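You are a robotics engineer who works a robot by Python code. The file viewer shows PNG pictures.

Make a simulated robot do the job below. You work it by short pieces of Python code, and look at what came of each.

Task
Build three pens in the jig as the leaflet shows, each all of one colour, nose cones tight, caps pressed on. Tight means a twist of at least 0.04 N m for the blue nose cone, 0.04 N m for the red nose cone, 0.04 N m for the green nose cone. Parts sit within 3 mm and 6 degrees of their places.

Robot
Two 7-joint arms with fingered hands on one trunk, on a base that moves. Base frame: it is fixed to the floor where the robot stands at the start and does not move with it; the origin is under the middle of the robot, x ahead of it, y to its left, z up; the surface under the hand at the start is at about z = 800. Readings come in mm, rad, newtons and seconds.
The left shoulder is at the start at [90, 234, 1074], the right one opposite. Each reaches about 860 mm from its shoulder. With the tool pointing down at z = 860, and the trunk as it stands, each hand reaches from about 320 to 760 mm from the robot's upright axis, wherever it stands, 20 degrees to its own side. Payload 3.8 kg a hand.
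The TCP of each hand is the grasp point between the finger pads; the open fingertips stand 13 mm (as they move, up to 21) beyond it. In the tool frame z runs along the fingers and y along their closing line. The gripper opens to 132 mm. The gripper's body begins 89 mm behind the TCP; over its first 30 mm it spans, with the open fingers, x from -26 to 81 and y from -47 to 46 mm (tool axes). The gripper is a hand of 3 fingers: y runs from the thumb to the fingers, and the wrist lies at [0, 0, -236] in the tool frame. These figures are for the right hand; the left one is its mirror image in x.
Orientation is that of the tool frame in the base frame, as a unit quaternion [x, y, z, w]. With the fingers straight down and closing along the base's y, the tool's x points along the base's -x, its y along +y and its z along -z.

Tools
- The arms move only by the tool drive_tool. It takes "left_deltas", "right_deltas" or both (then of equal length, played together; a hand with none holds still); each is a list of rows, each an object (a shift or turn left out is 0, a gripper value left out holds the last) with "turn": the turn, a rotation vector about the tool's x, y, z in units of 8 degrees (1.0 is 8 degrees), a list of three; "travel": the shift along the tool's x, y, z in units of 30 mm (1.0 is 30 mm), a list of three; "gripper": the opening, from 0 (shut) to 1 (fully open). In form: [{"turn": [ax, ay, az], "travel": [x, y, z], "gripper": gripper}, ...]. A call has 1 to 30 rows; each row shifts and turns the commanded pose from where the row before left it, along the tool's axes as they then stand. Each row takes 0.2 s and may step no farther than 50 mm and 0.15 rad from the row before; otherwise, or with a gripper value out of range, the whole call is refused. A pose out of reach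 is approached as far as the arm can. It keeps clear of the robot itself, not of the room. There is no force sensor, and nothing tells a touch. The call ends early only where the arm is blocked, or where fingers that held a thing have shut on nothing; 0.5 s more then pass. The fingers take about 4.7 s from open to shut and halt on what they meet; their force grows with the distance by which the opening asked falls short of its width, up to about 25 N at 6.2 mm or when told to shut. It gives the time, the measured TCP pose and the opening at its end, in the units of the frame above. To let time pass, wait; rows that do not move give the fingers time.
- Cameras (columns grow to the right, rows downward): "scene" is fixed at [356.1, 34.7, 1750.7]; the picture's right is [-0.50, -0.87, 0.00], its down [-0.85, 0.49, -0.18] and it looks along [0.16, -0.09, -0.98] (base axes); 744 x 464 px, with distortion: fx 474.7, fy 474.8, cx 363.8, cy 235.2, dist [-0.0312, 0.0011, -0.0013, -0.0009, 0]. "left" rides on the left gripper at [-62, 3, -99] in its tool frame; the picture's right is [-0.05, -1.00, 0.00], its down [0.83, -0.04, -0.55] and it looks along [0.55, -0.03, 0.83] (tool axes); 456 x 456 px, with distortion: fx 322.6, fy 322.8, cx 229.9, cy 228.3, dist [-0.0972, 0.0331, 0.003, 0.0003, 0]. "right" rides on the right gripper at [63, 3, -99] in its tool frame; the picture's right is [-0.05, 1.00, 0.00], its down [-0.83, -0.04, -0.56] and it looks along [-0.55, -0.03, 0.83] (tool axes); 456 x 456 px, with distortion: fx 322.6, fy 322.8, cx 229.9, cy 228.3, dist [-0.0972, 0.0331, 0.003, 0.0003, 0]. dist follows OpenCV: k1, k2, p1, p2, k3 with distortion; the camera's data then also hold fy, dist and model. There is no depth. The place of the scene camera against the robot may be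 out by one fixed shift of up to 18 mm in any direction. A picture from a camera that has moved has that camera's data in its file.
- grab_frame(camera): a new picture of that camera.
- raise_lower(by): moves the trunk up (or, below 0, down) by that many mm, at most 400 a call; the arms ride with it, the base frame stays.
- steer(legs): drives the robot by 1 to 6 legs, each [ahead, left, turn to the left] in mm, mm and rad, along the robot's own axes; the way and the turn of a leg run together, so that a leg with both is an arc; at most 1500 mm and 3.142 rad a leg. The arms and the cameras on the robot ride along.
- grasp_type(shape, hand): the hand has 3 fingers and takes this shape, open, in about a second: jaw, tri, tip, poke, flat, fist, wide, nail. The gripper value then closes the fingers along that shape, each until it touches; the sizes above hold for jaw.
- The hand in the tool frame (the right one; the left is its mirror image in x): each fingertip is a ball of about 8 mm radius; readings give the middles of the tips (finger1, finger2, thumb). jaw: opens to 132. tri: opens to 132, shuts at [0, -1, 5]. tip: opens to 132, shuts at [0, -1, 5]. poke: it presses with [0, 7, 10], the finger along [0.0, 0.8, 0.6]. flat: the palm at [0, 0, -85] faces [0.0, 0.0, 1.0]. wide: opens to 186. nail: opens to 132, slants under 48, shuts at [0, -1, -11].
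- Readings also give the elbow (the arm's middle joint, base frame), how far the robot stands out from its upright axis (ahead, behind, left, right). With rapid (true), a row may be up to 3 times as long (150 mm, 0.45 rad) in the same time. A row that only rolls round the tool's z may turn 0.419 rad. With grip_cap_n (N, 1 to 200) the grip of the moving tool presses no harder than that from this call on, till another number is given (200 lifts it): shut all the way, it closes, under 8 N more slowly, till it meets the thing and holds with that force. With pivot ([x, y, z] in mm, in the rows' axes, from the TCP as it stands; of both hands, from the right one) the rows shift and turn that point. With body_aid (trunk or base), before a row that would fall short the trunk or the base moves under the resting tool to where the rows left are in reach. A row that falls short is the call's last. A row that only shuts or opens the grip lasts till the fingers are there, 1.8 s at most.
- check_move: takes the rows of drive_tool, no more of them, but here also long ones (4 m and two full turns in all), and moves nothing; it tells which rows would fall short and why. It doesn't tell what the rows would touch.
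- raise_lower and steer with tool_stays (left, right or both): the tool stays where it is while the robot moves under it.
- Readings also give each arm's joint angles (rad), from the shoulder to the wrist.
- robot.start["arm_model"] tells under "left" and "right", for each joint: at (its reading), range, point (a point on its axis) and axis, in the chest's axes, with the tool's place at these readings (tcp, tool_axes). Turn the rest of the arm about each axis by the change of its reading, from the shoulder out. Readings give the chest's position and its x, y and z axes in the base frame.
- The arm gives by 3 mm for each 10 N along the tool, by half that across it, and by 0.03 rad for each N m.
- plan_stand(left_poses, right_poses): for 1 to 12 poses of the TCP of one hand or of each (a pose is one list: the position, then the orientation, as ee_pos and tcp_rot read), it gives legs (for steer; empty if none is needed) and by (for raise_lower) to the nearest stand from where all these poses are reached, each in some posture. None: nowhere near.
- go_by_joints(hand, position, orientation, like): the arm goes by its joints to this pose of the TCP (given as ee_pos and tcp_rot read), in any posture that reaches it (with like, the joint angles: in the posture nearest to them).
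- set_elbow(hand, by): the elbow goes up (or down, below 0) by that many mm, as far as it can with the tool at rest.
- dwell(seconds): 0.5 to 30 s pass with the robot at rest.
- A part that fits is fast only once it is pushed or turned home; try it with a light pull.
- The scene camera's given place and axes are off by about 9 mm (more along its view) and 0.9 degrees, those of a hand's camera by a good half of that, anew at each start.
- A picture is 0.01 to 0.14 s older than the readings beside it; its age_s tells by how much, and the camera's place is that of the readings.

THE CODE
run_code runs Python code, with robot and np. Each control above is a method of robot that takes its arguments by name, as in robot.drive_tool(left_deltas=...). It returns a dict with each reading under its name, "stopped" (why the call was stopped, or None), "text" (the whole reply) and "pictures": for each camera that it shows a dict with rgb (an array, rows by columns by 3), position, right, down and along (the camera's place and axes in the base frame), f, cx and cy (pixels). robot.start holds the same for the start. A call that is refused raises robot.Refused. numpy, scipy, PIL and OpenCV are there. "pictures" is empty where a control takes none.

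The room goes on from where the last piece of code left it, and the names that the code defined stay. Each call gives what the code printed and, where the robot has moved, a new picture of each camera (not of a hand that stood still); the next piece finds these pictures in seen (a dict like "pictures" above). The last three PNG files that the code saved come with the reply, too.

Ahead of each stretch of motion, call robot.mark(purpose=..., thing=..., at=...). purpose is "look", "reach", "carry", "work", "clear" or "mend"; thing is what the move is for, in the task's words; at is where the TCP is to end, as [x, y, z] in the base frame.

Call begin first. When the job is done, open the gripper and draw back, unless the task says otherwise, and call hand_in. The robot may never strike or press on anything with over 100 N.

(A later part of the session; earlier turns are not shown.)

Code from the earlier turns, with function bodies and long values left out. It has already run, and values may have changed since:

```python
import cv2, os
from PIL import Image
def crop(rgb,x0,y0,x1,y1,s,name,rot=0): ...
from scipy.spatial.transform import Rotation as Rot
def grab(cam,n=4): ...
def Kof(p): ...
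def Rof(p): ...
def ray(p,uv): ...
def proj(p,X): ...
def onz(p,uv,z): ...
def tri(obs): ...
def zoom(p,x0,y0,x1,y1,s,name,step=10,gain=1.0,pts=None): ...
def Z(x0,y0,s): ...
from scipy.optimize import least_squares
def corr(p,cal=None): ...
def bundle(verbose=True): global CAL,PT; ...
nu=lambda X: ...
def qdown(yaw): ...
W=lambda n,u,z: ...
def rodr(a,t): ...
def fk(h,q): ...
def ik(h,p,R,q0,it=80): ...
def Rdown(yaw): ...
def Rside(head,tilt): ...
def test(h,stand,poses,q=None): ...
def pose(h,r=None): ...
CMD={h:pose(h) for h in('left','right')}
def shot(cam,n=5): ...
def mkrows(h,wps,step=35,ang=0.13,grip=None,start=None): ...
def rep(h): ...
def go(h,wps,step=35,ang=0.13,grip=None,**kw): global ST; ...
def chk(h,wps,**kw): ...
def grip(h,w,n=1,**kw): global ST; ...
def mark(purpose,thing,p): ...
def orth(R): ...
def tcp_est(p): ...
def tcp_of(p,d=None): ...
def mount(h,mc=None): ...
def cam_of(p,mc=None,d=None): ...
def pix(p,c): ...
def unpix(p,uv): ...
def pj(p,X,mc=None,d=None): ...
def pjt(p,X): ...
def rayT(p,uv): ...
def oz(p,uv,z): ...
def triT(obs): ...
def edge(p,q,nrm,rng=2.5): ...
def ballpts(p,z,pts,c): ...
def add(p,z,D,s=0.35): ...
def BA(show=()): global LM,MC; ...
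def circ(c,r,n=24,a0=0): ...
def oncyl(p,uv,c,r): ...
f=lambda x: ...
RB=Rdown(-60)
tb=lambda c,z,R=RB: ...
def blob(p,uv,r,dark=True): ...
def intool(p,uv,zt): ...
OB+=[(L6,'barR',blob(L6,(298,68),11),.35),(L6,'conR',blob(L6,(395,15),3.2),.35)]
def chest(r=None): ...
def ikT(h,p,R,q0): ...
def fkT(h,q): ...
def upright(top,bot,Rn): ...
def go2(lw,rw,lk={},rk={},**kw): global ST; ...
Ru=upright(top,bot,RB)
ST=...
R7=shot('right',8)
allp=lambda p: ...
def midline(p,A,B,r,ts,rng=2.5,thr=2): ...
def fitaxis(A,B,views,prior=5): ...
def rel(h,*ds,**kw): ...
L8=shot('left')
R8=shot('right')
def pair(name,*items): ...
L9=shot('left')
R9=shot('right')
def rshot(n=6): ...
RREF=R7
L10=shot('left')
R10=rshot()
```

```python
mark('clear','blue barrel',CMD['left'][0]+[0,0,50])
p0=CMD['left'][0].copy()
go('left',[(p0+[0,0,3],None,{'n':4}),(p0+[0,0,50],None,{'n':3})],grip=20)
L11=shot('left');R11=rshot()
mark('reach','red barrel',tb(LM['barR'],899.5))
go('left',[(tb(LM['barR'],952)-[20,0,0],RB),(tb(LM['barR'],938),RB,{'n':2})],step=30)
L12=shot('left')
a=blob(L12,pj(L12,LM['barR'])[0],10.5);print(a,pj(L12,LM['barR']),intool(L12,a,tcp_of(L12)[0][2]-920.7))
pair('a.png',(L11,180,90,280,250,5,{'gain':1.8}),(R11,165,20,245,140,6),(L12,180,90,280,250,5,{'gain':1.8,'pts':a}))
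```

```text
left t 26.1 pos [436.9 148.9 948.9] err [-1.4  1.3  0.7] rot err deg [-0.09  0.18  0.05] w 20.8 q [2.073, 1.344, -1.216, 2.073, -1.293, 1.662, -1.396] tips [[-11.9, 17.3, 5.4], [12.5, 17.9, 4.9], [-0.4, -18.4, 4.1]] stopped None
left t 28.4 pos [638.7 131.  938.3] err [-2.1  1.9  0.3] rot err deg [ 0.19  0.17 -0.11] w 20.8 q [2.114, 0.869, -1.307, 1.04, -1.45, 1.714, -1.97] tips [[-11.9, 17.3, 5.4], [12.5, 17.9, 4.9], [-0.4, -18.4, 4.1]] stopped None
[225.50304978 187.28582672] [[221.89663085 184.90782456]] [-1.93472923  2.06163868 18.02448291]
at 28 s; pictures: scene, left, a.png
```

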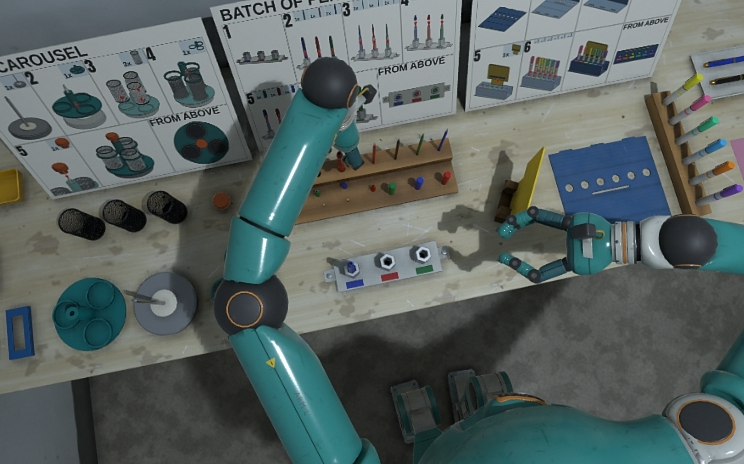

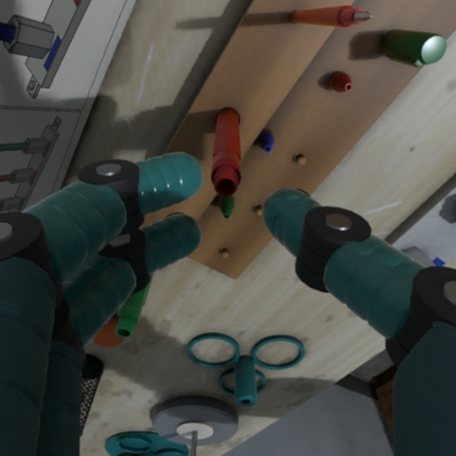

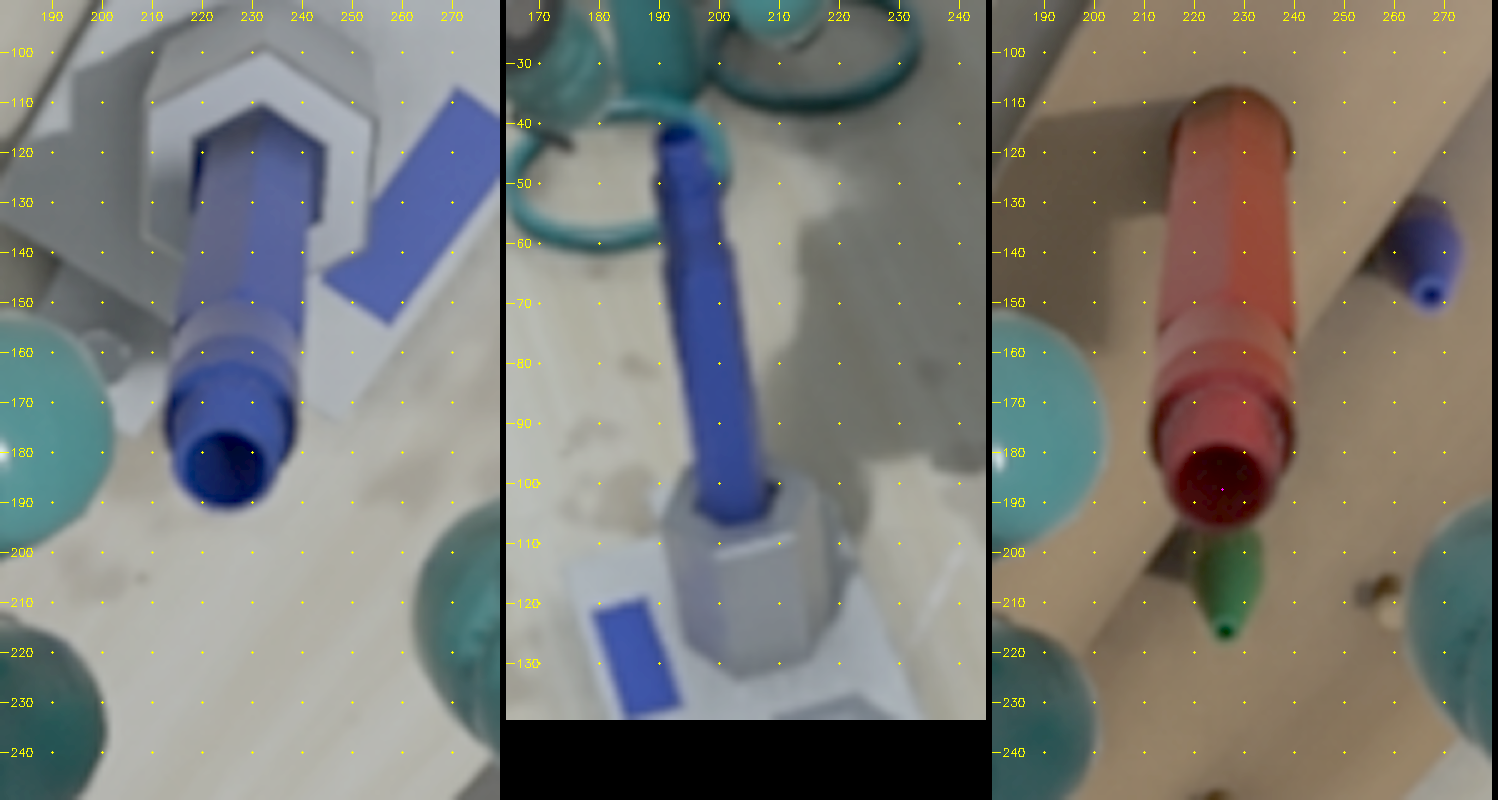

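```python
OB+=[(L12,'barR',a,.4),(L12,'conB',blob(L12,(267.3,148.3),3),.35),(L12,'conG',blob(L12,(226.2,215.6),2.5),.4),(L12,'conR',blob(L12,(348,86),3.2),.35)]
def tl(h,x,y): 
    v=CMD[h][1]@np.array([x,y,0.]);v[2]=0;return v
d=tl('left',-1.9,-1.1)
rel('left',(d[0],d[1],-16,2),(0,0,-22.5,2))
L13=shot('left')
a=blob(L13,(218,258),12.5);zt=tcp_of(L13)[0][2]-920.7;print(a,pj(L13,LM['barR']),intool(L13,a,zt))
pair('a.png',(L13,160,120,300,290,5,{'gain':1.8,'pts':a}))
```

```text
left t 29.7 pos [640.2 128.8 898.5] err [-0.6  2.  -1. ] rot err deg [ 0.15  0.07 -0.03] w 20.8 q [2.051, 0.866, -1.318, 1.077, -1.475, 1.646, -1.948] tips [[-11.9, 17.3, 5.4], [12.5, 17.9, 4.9], [-0.4, -18.4, 4.1]] stopped None
[218.5029365  260.16638218] [[216.8574026  260.13898042]] [  0.00365474   3.28741005 -21.76209555]
at 30 s; pictures: scene, left, a.png
```

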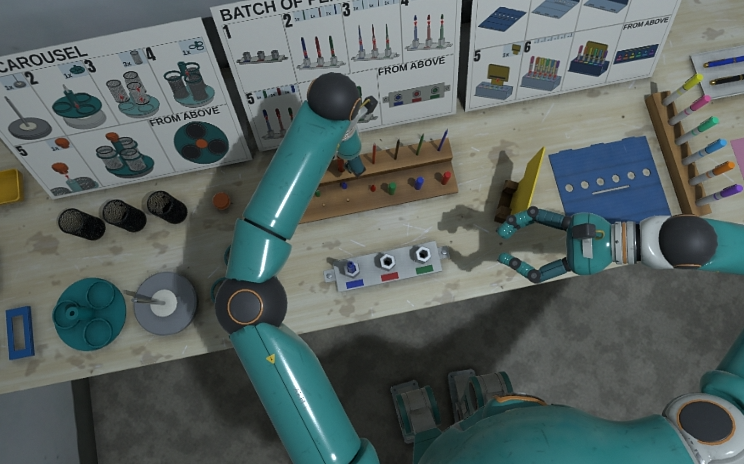

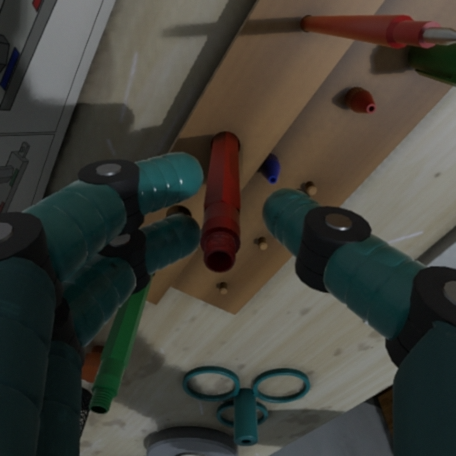

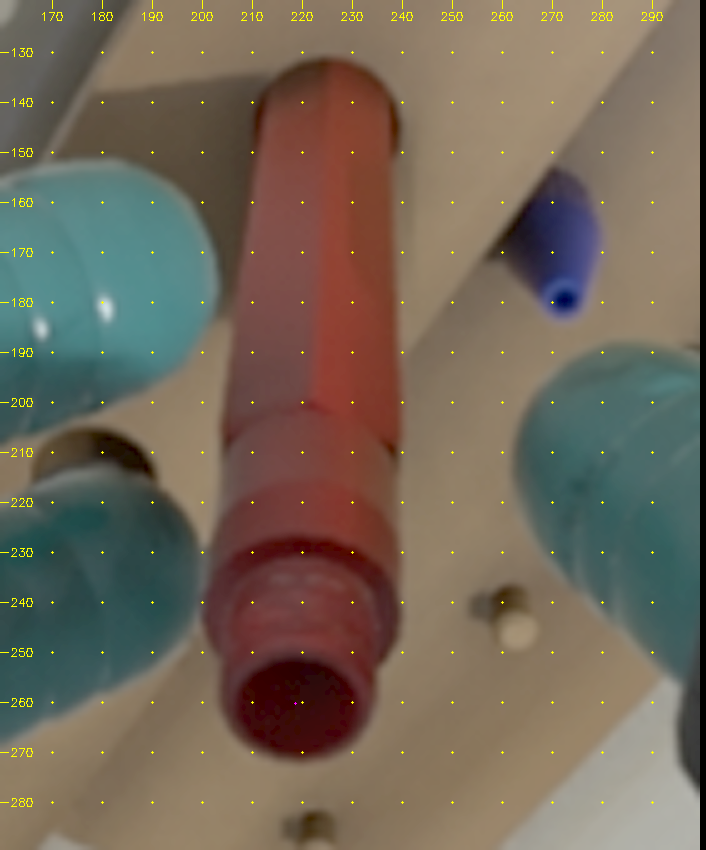

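```python
add(L13,Z(160,120,5),{'barR':(297,706),'conB':(564,298),'peg2':(517,631)});OB+=[(L13,'conR',blob(L13,(371,108),3.6),.4)]
def takebar(k):
    global ST
    grip('left',0,1,grip_cap_n=10)
    tg=np.array([*LM[k][:2],845.6])-Ru@np.array([-1.1,.5,110+zt])+[.8,-.9,0]
    mark('carry',{'R':'red','G':'green'}[k[-1]]+' barrel',tg-[0,0,34])
    p0=CMD['left'][0].copy()
    go('left',[(p0+[0,0,8],None,{'n':2}),(p0+[0,0,32],None,{'n':2}),(p0+[-4,0,56],None,{'n':2}),(tg+[15,4,20],Ru),(tg+[0,0,6],Ru,{'n':2})],step=28)
takebar('sockR')
L14=shot('left');R14=rshot()
pair('a.png',(L14,190,85,270,275,6,{'gain':1.8}),(R14,180,40,250,180,8))
```

```text
left t 31.3 pos [640.2 129.1 898.4] err [-0.6  2.2 -1.1] rot err deg [ 0.15  0.07 -0.03] w 1.1 q [2.051, 0.866, -1.316, 1.079, -1.475, 1.646, -1.95] tips [[-11.8, 10.4, 4.9], [12.4, 7.6, 5.0], [0.1, -8.1, 4.6]] stopped None
left t 34.8 pos [436.1  79.5 940.1] err [-1.2  1.   0.3] rot err deg [ 0.13  0.1  -0.1 ] w 0.0 q [2.115, 1.136, -1.246, 2.032, -1.323, 1.646, -1.232] tips [[-12.1, 8.2, 4.3], [12.4, 7.6, 5.0], [0.1, -8.1, 4.6]] stopped None
at 35 s; pictures: scene, left, a.png
```

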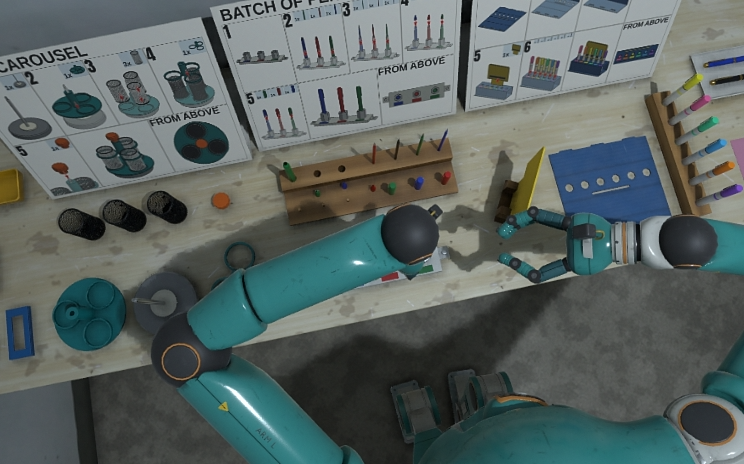

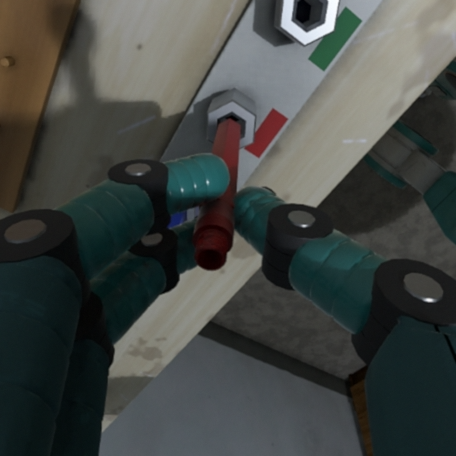

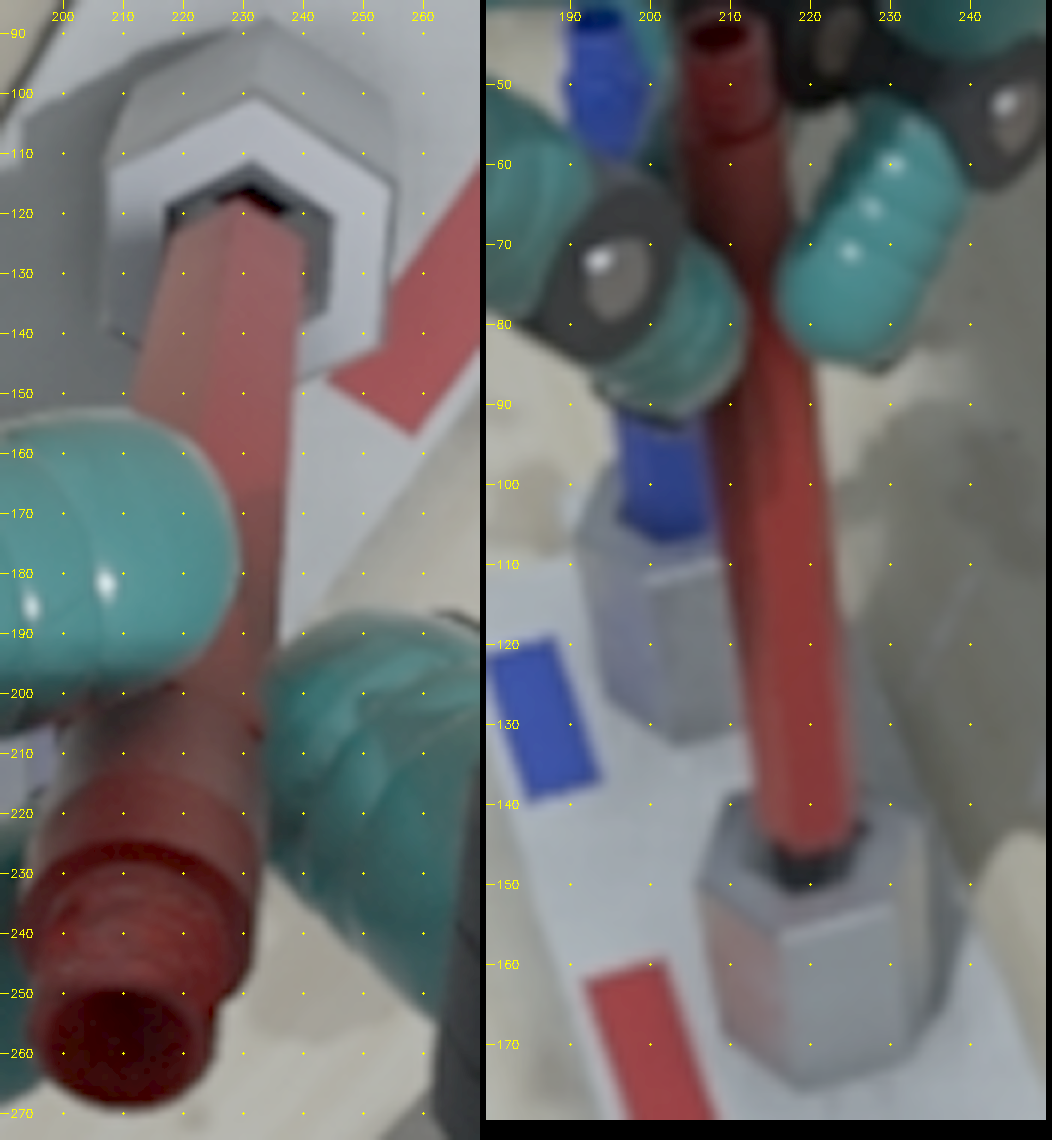

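```python
def fixpose(p,obs,s=.35):
    X=np.array([LM[k] if isinstance(k,str) else k for k,uv in obs]);uv=np.array([o[1] for o in obs])
    r=least_squares(lambda d:np.r_[d/([.7]*3+[.0015]*3),((pj(p,X,None,d)-uv)/s).ravel()],np.zeros(6),x_scale=[1]*3+[.002]*3);p['d']=r.x;print('pose fix',r.x[:3].round(2),'res px',(np.abs(r.fun[6:]).max()*s).round(2))
def barpose(p,z,k,sv,bv,tv):
    fixpose(p,[(k,z(*np.mean(sv,0)))]);t,R=tcp_of(p)
    T=t+R@intool(p,z(*tv),zt);v=np.array([t+R@intool(p,z(*q),zt+110) for q in bv])
    m=(v[0]+v[2])/2;e=v[0]-v[2];e/=np.linalg.norm(e);f=np.array([-e[1],e[0],0]);f*=np.sign(f@(m-v[1]));c=(m+3.35*f)*.6+(v[1]+6.7*f)*.4
    print('top',(T-LM[k]).round(1),'bot',(c-LM[k]).round(1),'yaw',np.degrees(np.arctan2(e[1],e[0])).round(1)-30,np.degrees(np.arctan2(*(v[1]-m-3.35*f)[1::-1])).round(1)+60);return c,T
z=Z(190,85,6)
c,T=barpose(L14,z,'sockR',[(108,171),(392,185),(383,347),(107,328)],[(173,225),(238,191),(305,238)],(123,1043))
m2,w2=midline(R14,c,T,6.4,np.linspace(.1,.35,5));print(m2.round(1),pj(R14,[c+(T-c)*s for s in np.linspace(.1,.35,5)]).round(1),pj(R14,T))
pair('a.png',(R14,195,110,245,170,14,{'pts':pj(R14,circ(c,6.6,6))}))
```

```text
pose fix [ 1.16  0.12 -0.12] res px 0.15
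top [  0.8   0.7 116.1] bot [ 1.4 -0.4  5.9] yaw -3.1000000000000014 0.7000000000000028
[[218.4 135.2]
 [218.  130.5]
 [217.7 125.5]
 [217.4 120.4]
 [216.7 115.1]] [[219.9 135. ]
 [219.3 130.3]
 [218.7 125.4]
 [218.1 120.3]
 [217.4 115. ]] [[209.12022789  46.26798022]]
at 35 s; pictures: a.png
```

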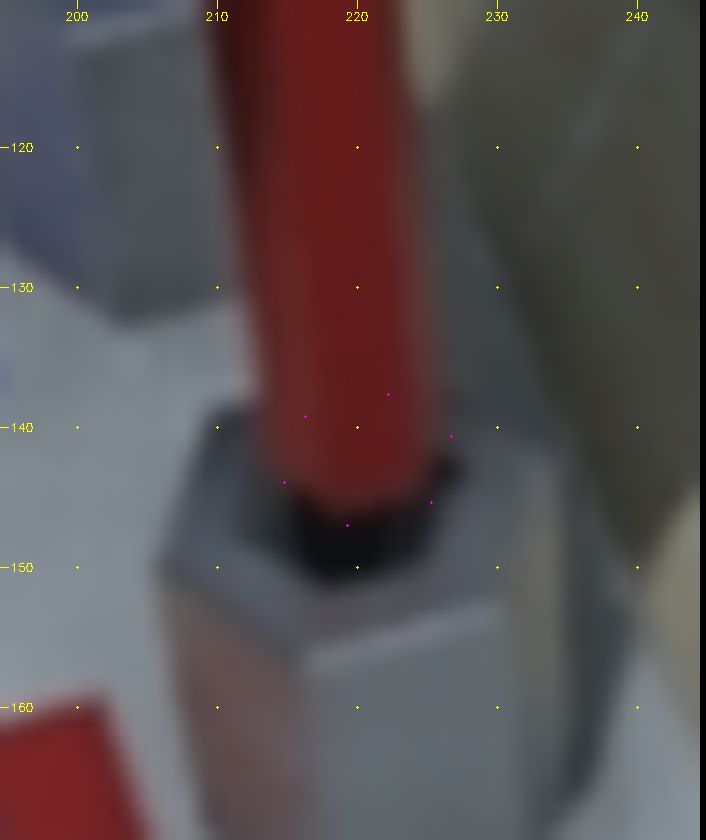

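```python
rel('left',(-.7,0,-5,2),(0,0,-7,2),(0,-.3,-20,4),(0,0,-10,4))
L15=shot('left');R15=rshot()
pair('a.png',(L15,180,100,280,280,5,{'gain':1.8}),(R15,180,40,250,180,7))
```

```text
left t 37.4 pos [436.   79.1 899.7] err [-0.5  0.9  1.9] rot err deg [ 0.2  -0.05 -0.11] w 0.0 q [2.039, 1.124, -1.276, 2.066, -1.41, 1.587, -1.215] tips [[-12.1, 8.2, 4.3], [12.4, 7.6, 5.0], [0.0, -7.2, 3.2]] stopped None
at 37 s; pictures: scene, left, a.png
```

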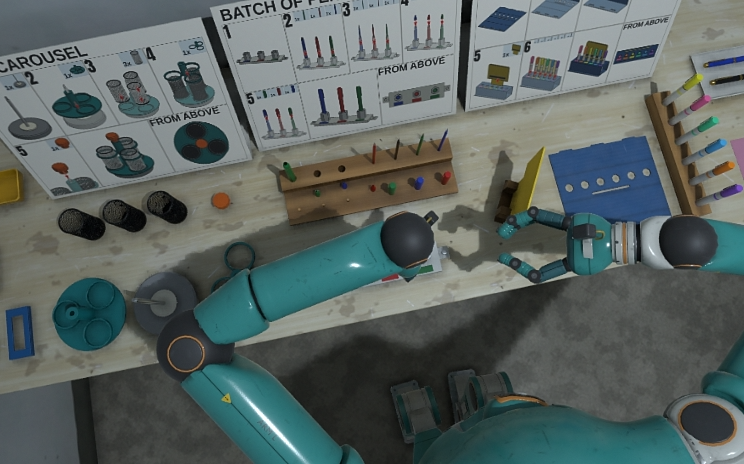

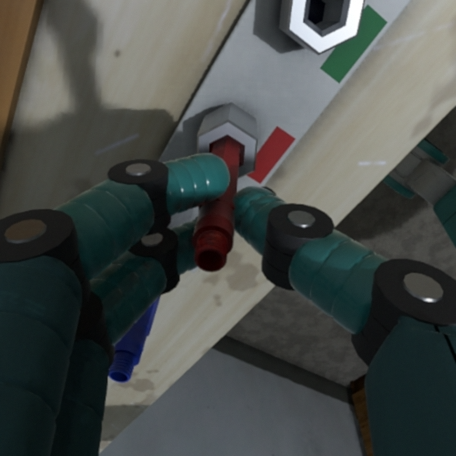

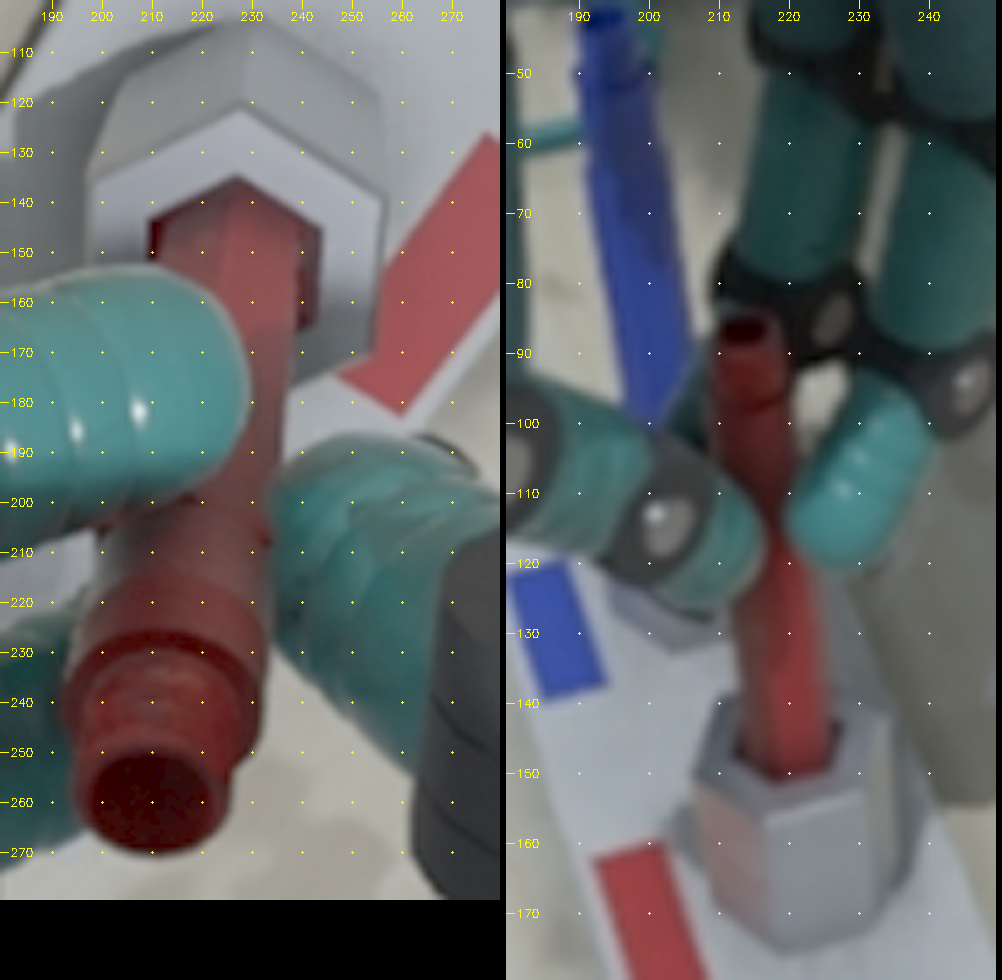

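```python
mark('clear','red barrel',CMD['left'][0]+[0,0,50])
p0=CMD['left'][0].copy()
go('left',[(p0+[0,0,2],None,{'n':4}),(p0+[0,0,50],None,{'n':3})],grip=20)
L16=shot('left');R16=rshot()
mark('reach','green barrel',tb(LM['barG'],899.5))
go('left',[(tb(LM['barG'],952)-[18,12,0],RB),(tb(LM['barG'],938)+[.3,-1.2,0],RB,{'n':2})],step=30)
L17=shot('left')
a=blob(L17,pj(L17,LM['barG'])[0],10.5);print(a,pj(L17,LM['barG']));v=intool(L17,a,tcp_of(L17)[0][2]-920.7);print(v)
pair('a.png',(L16,180,90,280,250,5,{'gain':1.8}),(R16,175,20,255,180,5),(L17,180,90,280,250,5,{'gain':1.8,'pts':a}))
```

```text
left t 40.1 pos [436.3  80.2 947.8] err [-0.3  2.   0. ] rot err deg [ 0.09 -0.   -0.19] w 19.3 q [2.112, 1.131, -1.216, 2.019, -1.314, 1.672, -1.234] tips [[-12.4, 18.1, 5.4], [11.4, 18.3, 4.6], [0.2, -19.0, 4.5]] stopped None
left t 42.5 pos [641.7 228.1 935.7] err [ 0.6  0.5 -2.3] rot err deg [ 0.08  0.21 -0.11] w 19.3 q [2.046, 1.035, -1.271, 1.044, -1.477, 1.726, -2.142] tips [[-12.4, 18.1, 5.4], [11.4, 18.3, 4.6], [0.2, -19.0, 4.5]] stopped None
[221.85211684 192.7316705 ] [[221.92438675 195.9480023 ]]
[-0.67717252  3.32233197 15.96837767]
at 42 s; pictures: scene, left, a.png
```

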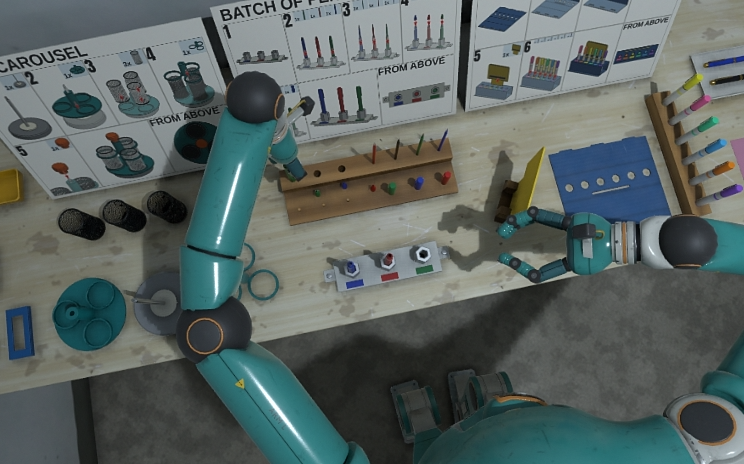

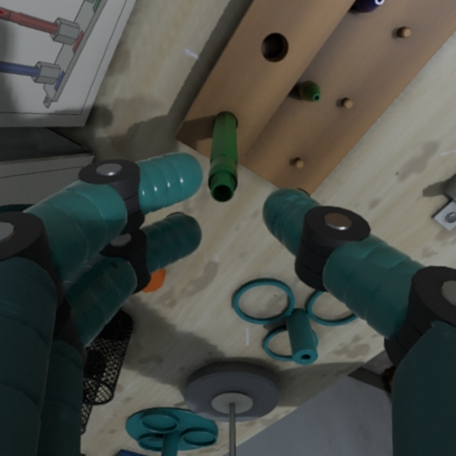

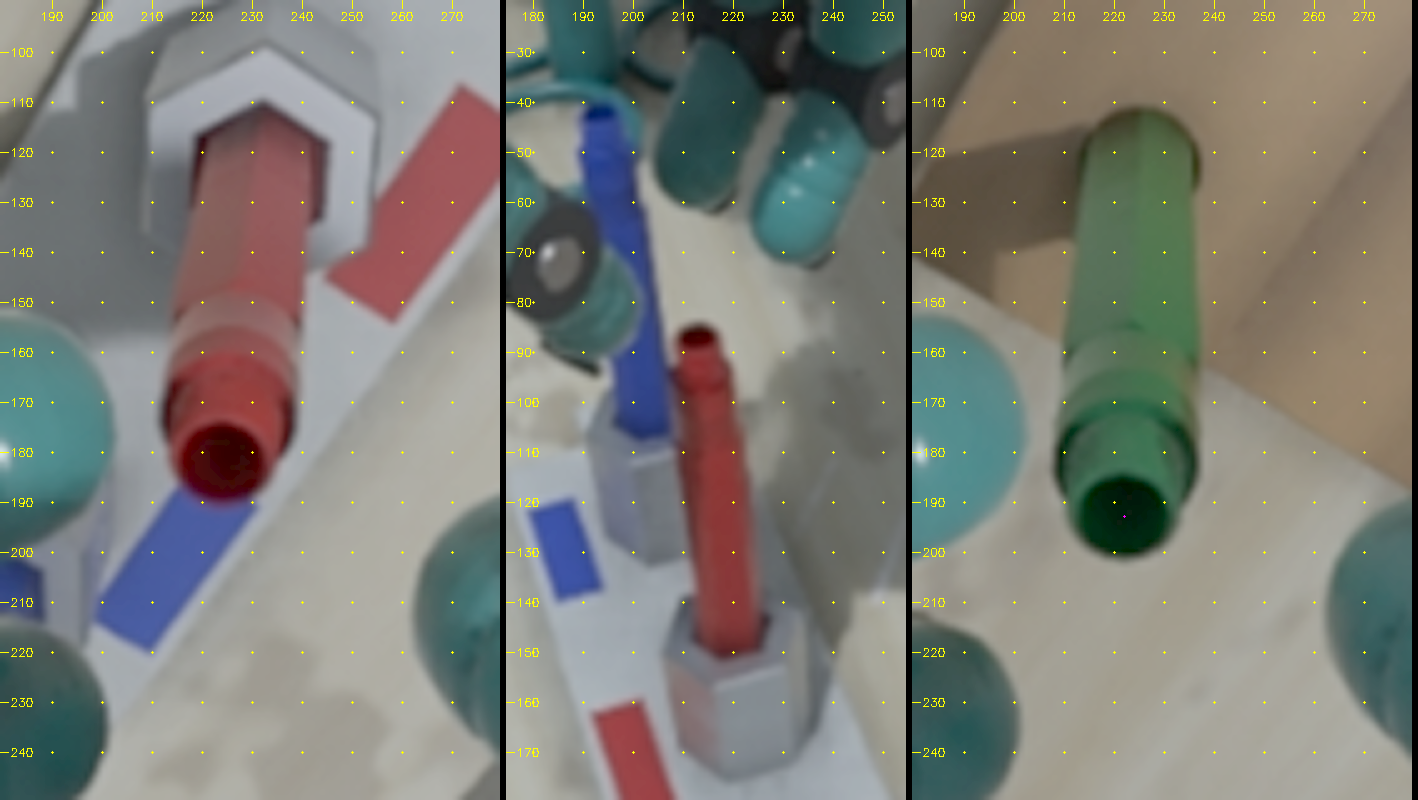

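```python
OB+=[(L17,'barG',a,.4),(L17,'conG',blob(L17,(316,97),3),.4)]
d=tl('left',-.6,0)
rel('left',(d[0],d[1],-16,2),(0,0,-21.5,2))
L18=shot('left')
a=blob(L18,(218,258),12.5);zt=tcp_of(L18)[0][2]-920.7;v=intool(L18,a,zt);print(a,v)
assert np.hypot(v[0],v[1]-3.2)<1.6
print(robot.check_move(left_deltas=mkrows('left',[(CMD['left'][0]+[0,0,56],None),((437,9,955),Ru),((437,9,897),Ru)])[0])['text'])
takebar('sockG')
L19=shot('left');R19=rshot()
pair('a.png',(L19,190,85,270,275,6,{'gain':1.8}),(R19,200,90,270,230,8))
```

```text
left t 43.6 pos [641.  227.9 899.4] err [-0.5  0.8 -1.1] rot err deg [ 0.25  0.03 -0.2 ] w 19.3 q [2.002, 1.042, -1.316, 1.084, -1.466, 1.644, -2.122] tips [[-12.4, 18.1, 5.4], [11.4, 18.3, 4.6], [0.2, -19.0, 4.5]] stopped None
[218.73746386 257.85694348] [  0.11759799   3.25650197 -20.63633892]
every row is in reach
left fingertips at the last pose, as now bent (base frame): [[436.0, -138.0, 892.0], [431.0, -114.0, 893.0], [397.0, -133.0, 892.0]]
left t 45.3 pos [641.  227.7 899.5] err [-0.4  0.6 -1. ] rot err deg [ 0.25  0.03 -0.2 ] w 0.3 q [2.002, 1.042, -1.314, 1.084, -1.466, 1.644, -2.122] tips [[-12.3, 8.0, 5.3], [11.8, 8.4, 4.4], [0.0, -8.4, 4.4]] stopped None
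left t 49.6 pos [436.7  11.5 940.1] err [-0.6  3.1 -0.8] rot err deg [-0.13  0.07  0.05] w 0.3 q [2.157, 0.927, -1.248, 1.922, -1.34, 1.655, -1.126] tips [[-12.3, 8.0, 5.3], [11.8, 8.4, 4.4], [-0.2, -7.6, 3.7]] stopped None
at 50 s; pictures: scene, left, a.png
```

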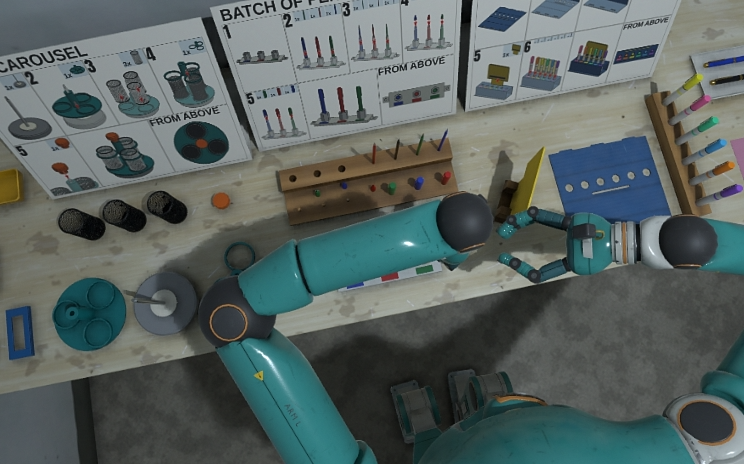

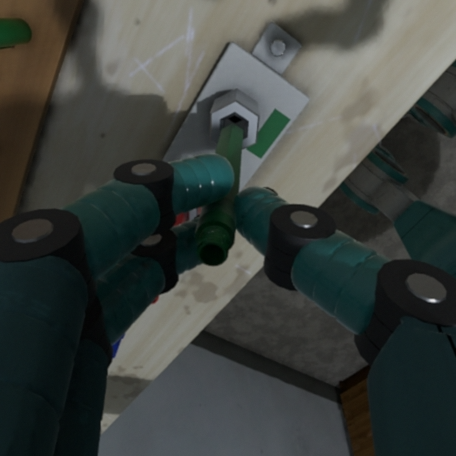

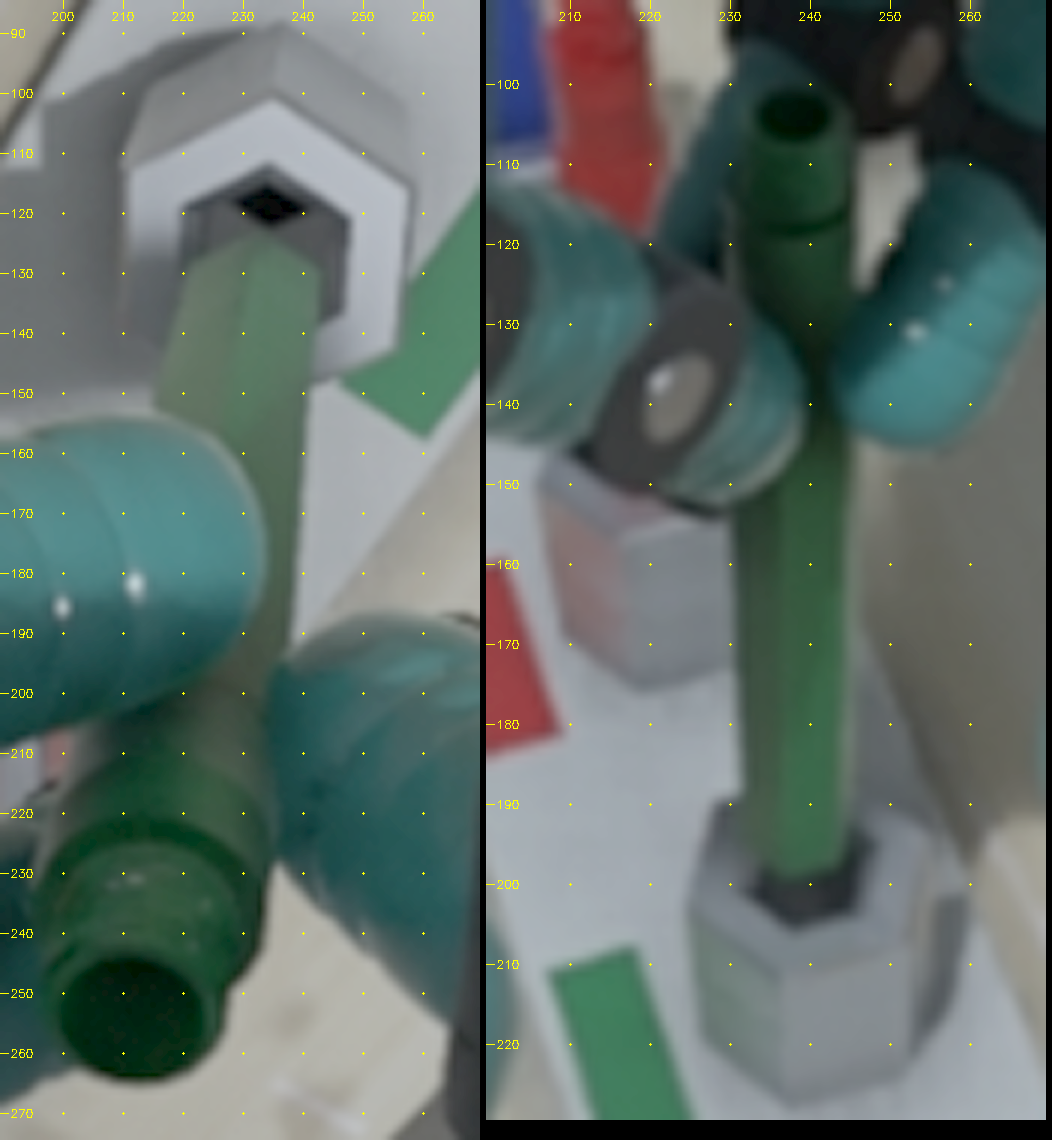

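```python
c,T=barpose(L19,z,'sockG',[(128,172),(411,187),(399,348),(126,330)],[(189,259),(258,229),(320,271)],(133,1017))
m2,w2=midline(R19,c,T,6.4,np.linspace(.1,.35,5));print((m2-pj(R19,[c+(T-c)*s for s in np.linspace(.1,.35,5)])).round(1),pj(R19,T),blob(R19,(238,104),6))
```

```text
pose fix [ 1.11  0.16 -0.11] res px 0.14
top [  2.3   1.3 115.2] bot [-0.3  2.6  5.1] yaw -2.3999999999999986 -2.299999999999997
[[-1.4  0. ]
 [-1.4  0. ]
 [-1.4  0. ]
 [-1.4  0. ]
 [-1.3  0. ]] [[238.85782685 105.1404756 ]] [239.70639643 102.3172183 ]
at 50 s; pictures: none, as the robot has not moved
```

```python
rel('left',(.6,-2.5,-3,2),(0,0,-8,3),(-1.3,.6,-20,4),(0,0,-11,4))
L20=shot('left');R20=rshot()
pair('a.png',(L20,180,100,280,280,5,{'gain':1.8}),(R20,200,100,270,230,7))
```

```text
left t 52.4 pos [434.9   8.7 900.1] err [-1.7  2.2  1.2] rot err deg [-0.17 -0.03  0.05] w 0.5 q [2.101, 0.911, -1.299, 1.955, -1.414, 1.588, -1.103] tips [[-12.3, 8.0, 5.3], [11.8, 8.4, 4.4], [-0.2, -7.6, 3.7]] stopped None
at 52 s; pictures: scene, left, a.png
```

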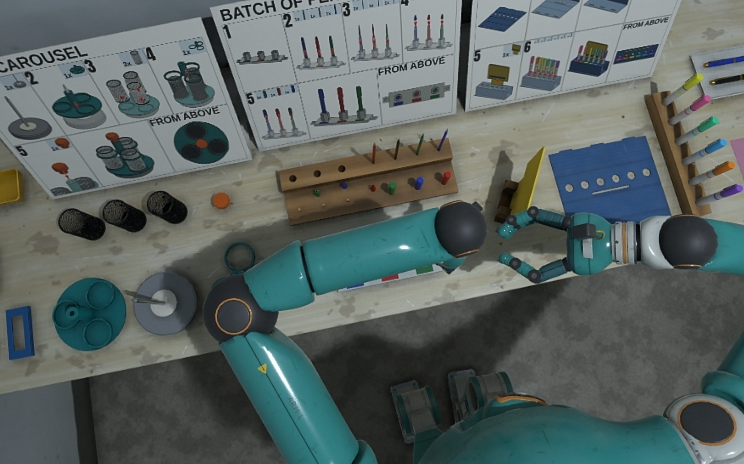

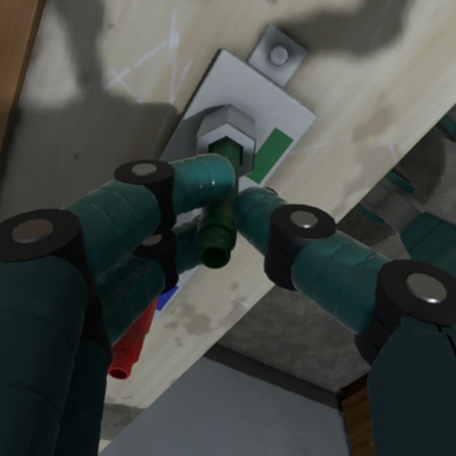

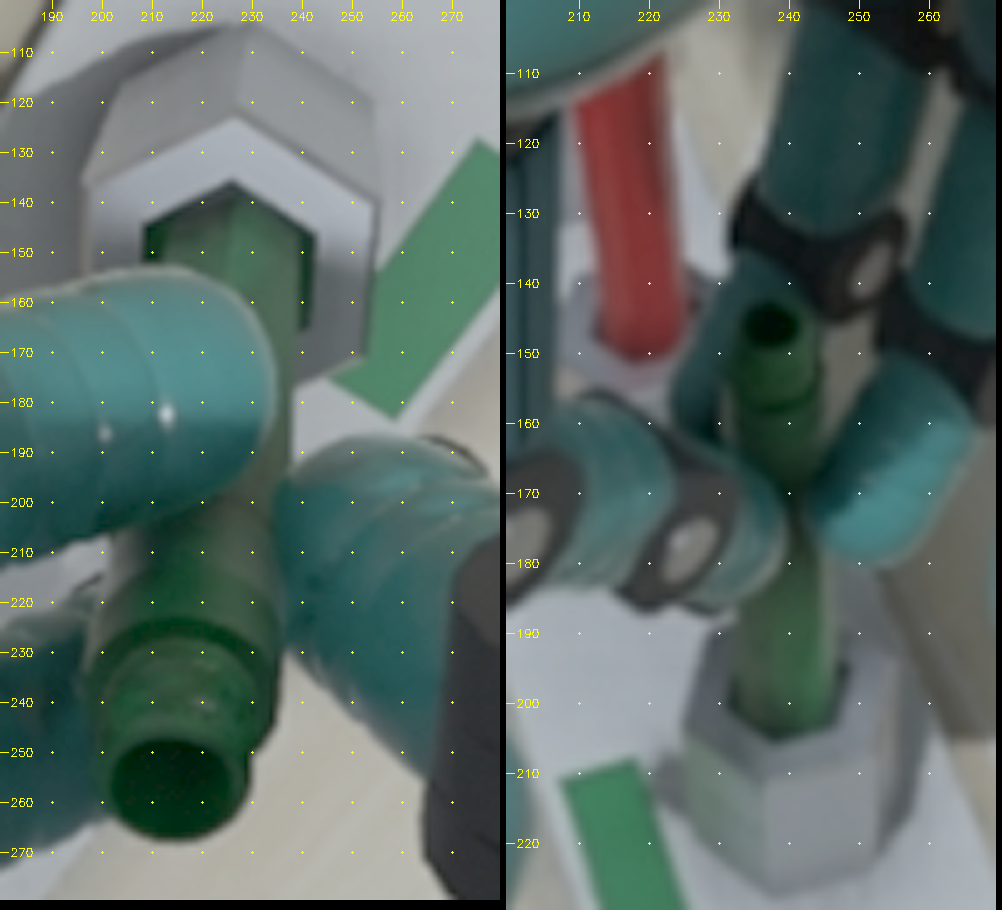

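```python
mark('clear','green barrel',(505,255,965))
def Rtilt(yaw,t): return Rot.from_euler('z',yaw,degrees=True).as_matrix()@Rot.from_euler('y',t,degrees=True).as_matrix()@np.diag([-1.,1,-1])
print(Rtilt(70,20)[:,2])
p0=CMD['left'][0].copy()
wp=[(p0+[0,0,2],None,{'n':4,'grip':20}),(p0+[0,0,55],None,{'n':3,'grip':20}),((505,255,965),Rtilt(70,20),{'grip':20})]
chk('left',wp)
go('left',wp)
L21=shot('left');R21=rshot()
print([oncyl(L12,uv,LM['refR'],0)[0] for uv in[(343,16),(355,16),(372,17)]],[oncyl(R7,Z(255,0,6)(*uv),LM['refR'],0)[0] for uv in[(1010,328),(1040,270),(1072,211)]])
q=ST['right_joint angles']
for nm,P_,hd,tl_ in[('pre',(590,-75,945),8,20),('B',(639,-70,906),8,18),('G',(639,-25,906),10,18),('R',(639,65,906),3,20),('jB',(440,151,1020),55,18),('jB',(440,151,945),55,18),('jG',(440,11,1020),62,18),('jG',(440,11,945),62,18),('jG',(440,11,945),70,18)]:
    q,e,m,el=ikT('right',P_,Rside(hd,tl_),q);ps=fkT('right',q)[2];print(nm,q.round(2),round(e,3),round(m,2),ps[3].round(),ps[5].round())
zoom(L13,290,0,456,125,7,'a.png',gain=1.6)
```

```text
[-0.11697778 -0.3213938  -0.93969262]
25 every row is in reach
left fingertips at the last pose, as now bent (base frame): [[560.0, 94.0, 957.0], [546.0, 76.0, 965.0], [566.0, 75.0, 962.0]]
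left t 58.8 pos [504.5 256.6 963.8] err [-0.5  1.6 -1.2] rot err deg [-0.1   0.12  0.01] w 21.0 q [2.063, 1.531, -1.391, 1.552, -0.977, 1.599, 0.168] tips [[-11.5, 18.5, 5.4], [11.4, 17.8, 4.5], [0.0, -19.3, 4.1]] stopped None
[np.float64(920.8), np.float64(931.2), np.float64(943.1)] [np.float64(919.1), np.float64(929.1), np.float64(938.8)]
pre [ 2.21  0.89 -1.77  2.19 -2.79  1.44  0.41] 0.0 0.07 [ 384. -378. 1149.] [ 370. -106. 1026.]
B [ 2.22  0.8  -1.93  1.99 -2.86  1.31  0.54] 0.048 0.0 [ 393. -351. 1142.] [ 416. -101.  979.]
G [ 2.23  0.69 -1.91  1.91 -2.86  1.3   0.53] 0.0 0.0 [ 400. -316. 1139.] [418. -64. 979.]
R [ 2.37  0.32 -1.97  1.58 -2.53  1.32  0.59] 0.0 0.33 [ 387. -192. 1155.] [417.  53. 987.]
jB [ 1.83  0.56 -1.07  2.19 -2.7   1.16 -0.42] 0.0 0.17 [ 404. -309. 1024.] [ 311.  -33. 1093.]
jB [ 1.45  0.42 -0.97  2.17 -2.86  1.16 -0.7 ] 0.038 0.0 [ 360. -302.  897.] [ 311.  -33. 1018.]
jG [ 1.32  0.8  -0.5   2.42 -2.26  1.09 -1.02] 0.0 0.09 [ 332. -434.  923.] [ 334. -188. 1093.]
jG [ 1.    0.6  -0.45  2.4  -2.38  1.1  -1.32] 0.0 0.11 [ 268. -407.  826.] [ 334. -188. 1018.]
jG [ 1.07  0.75 -0.49  2.32 -2.13  0.91 -1.43] 0.0 0.19 [ 282. -442.  863.] [ 363. -200. 1018.]
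at 59 s; pictures: scene, left, a.png
```

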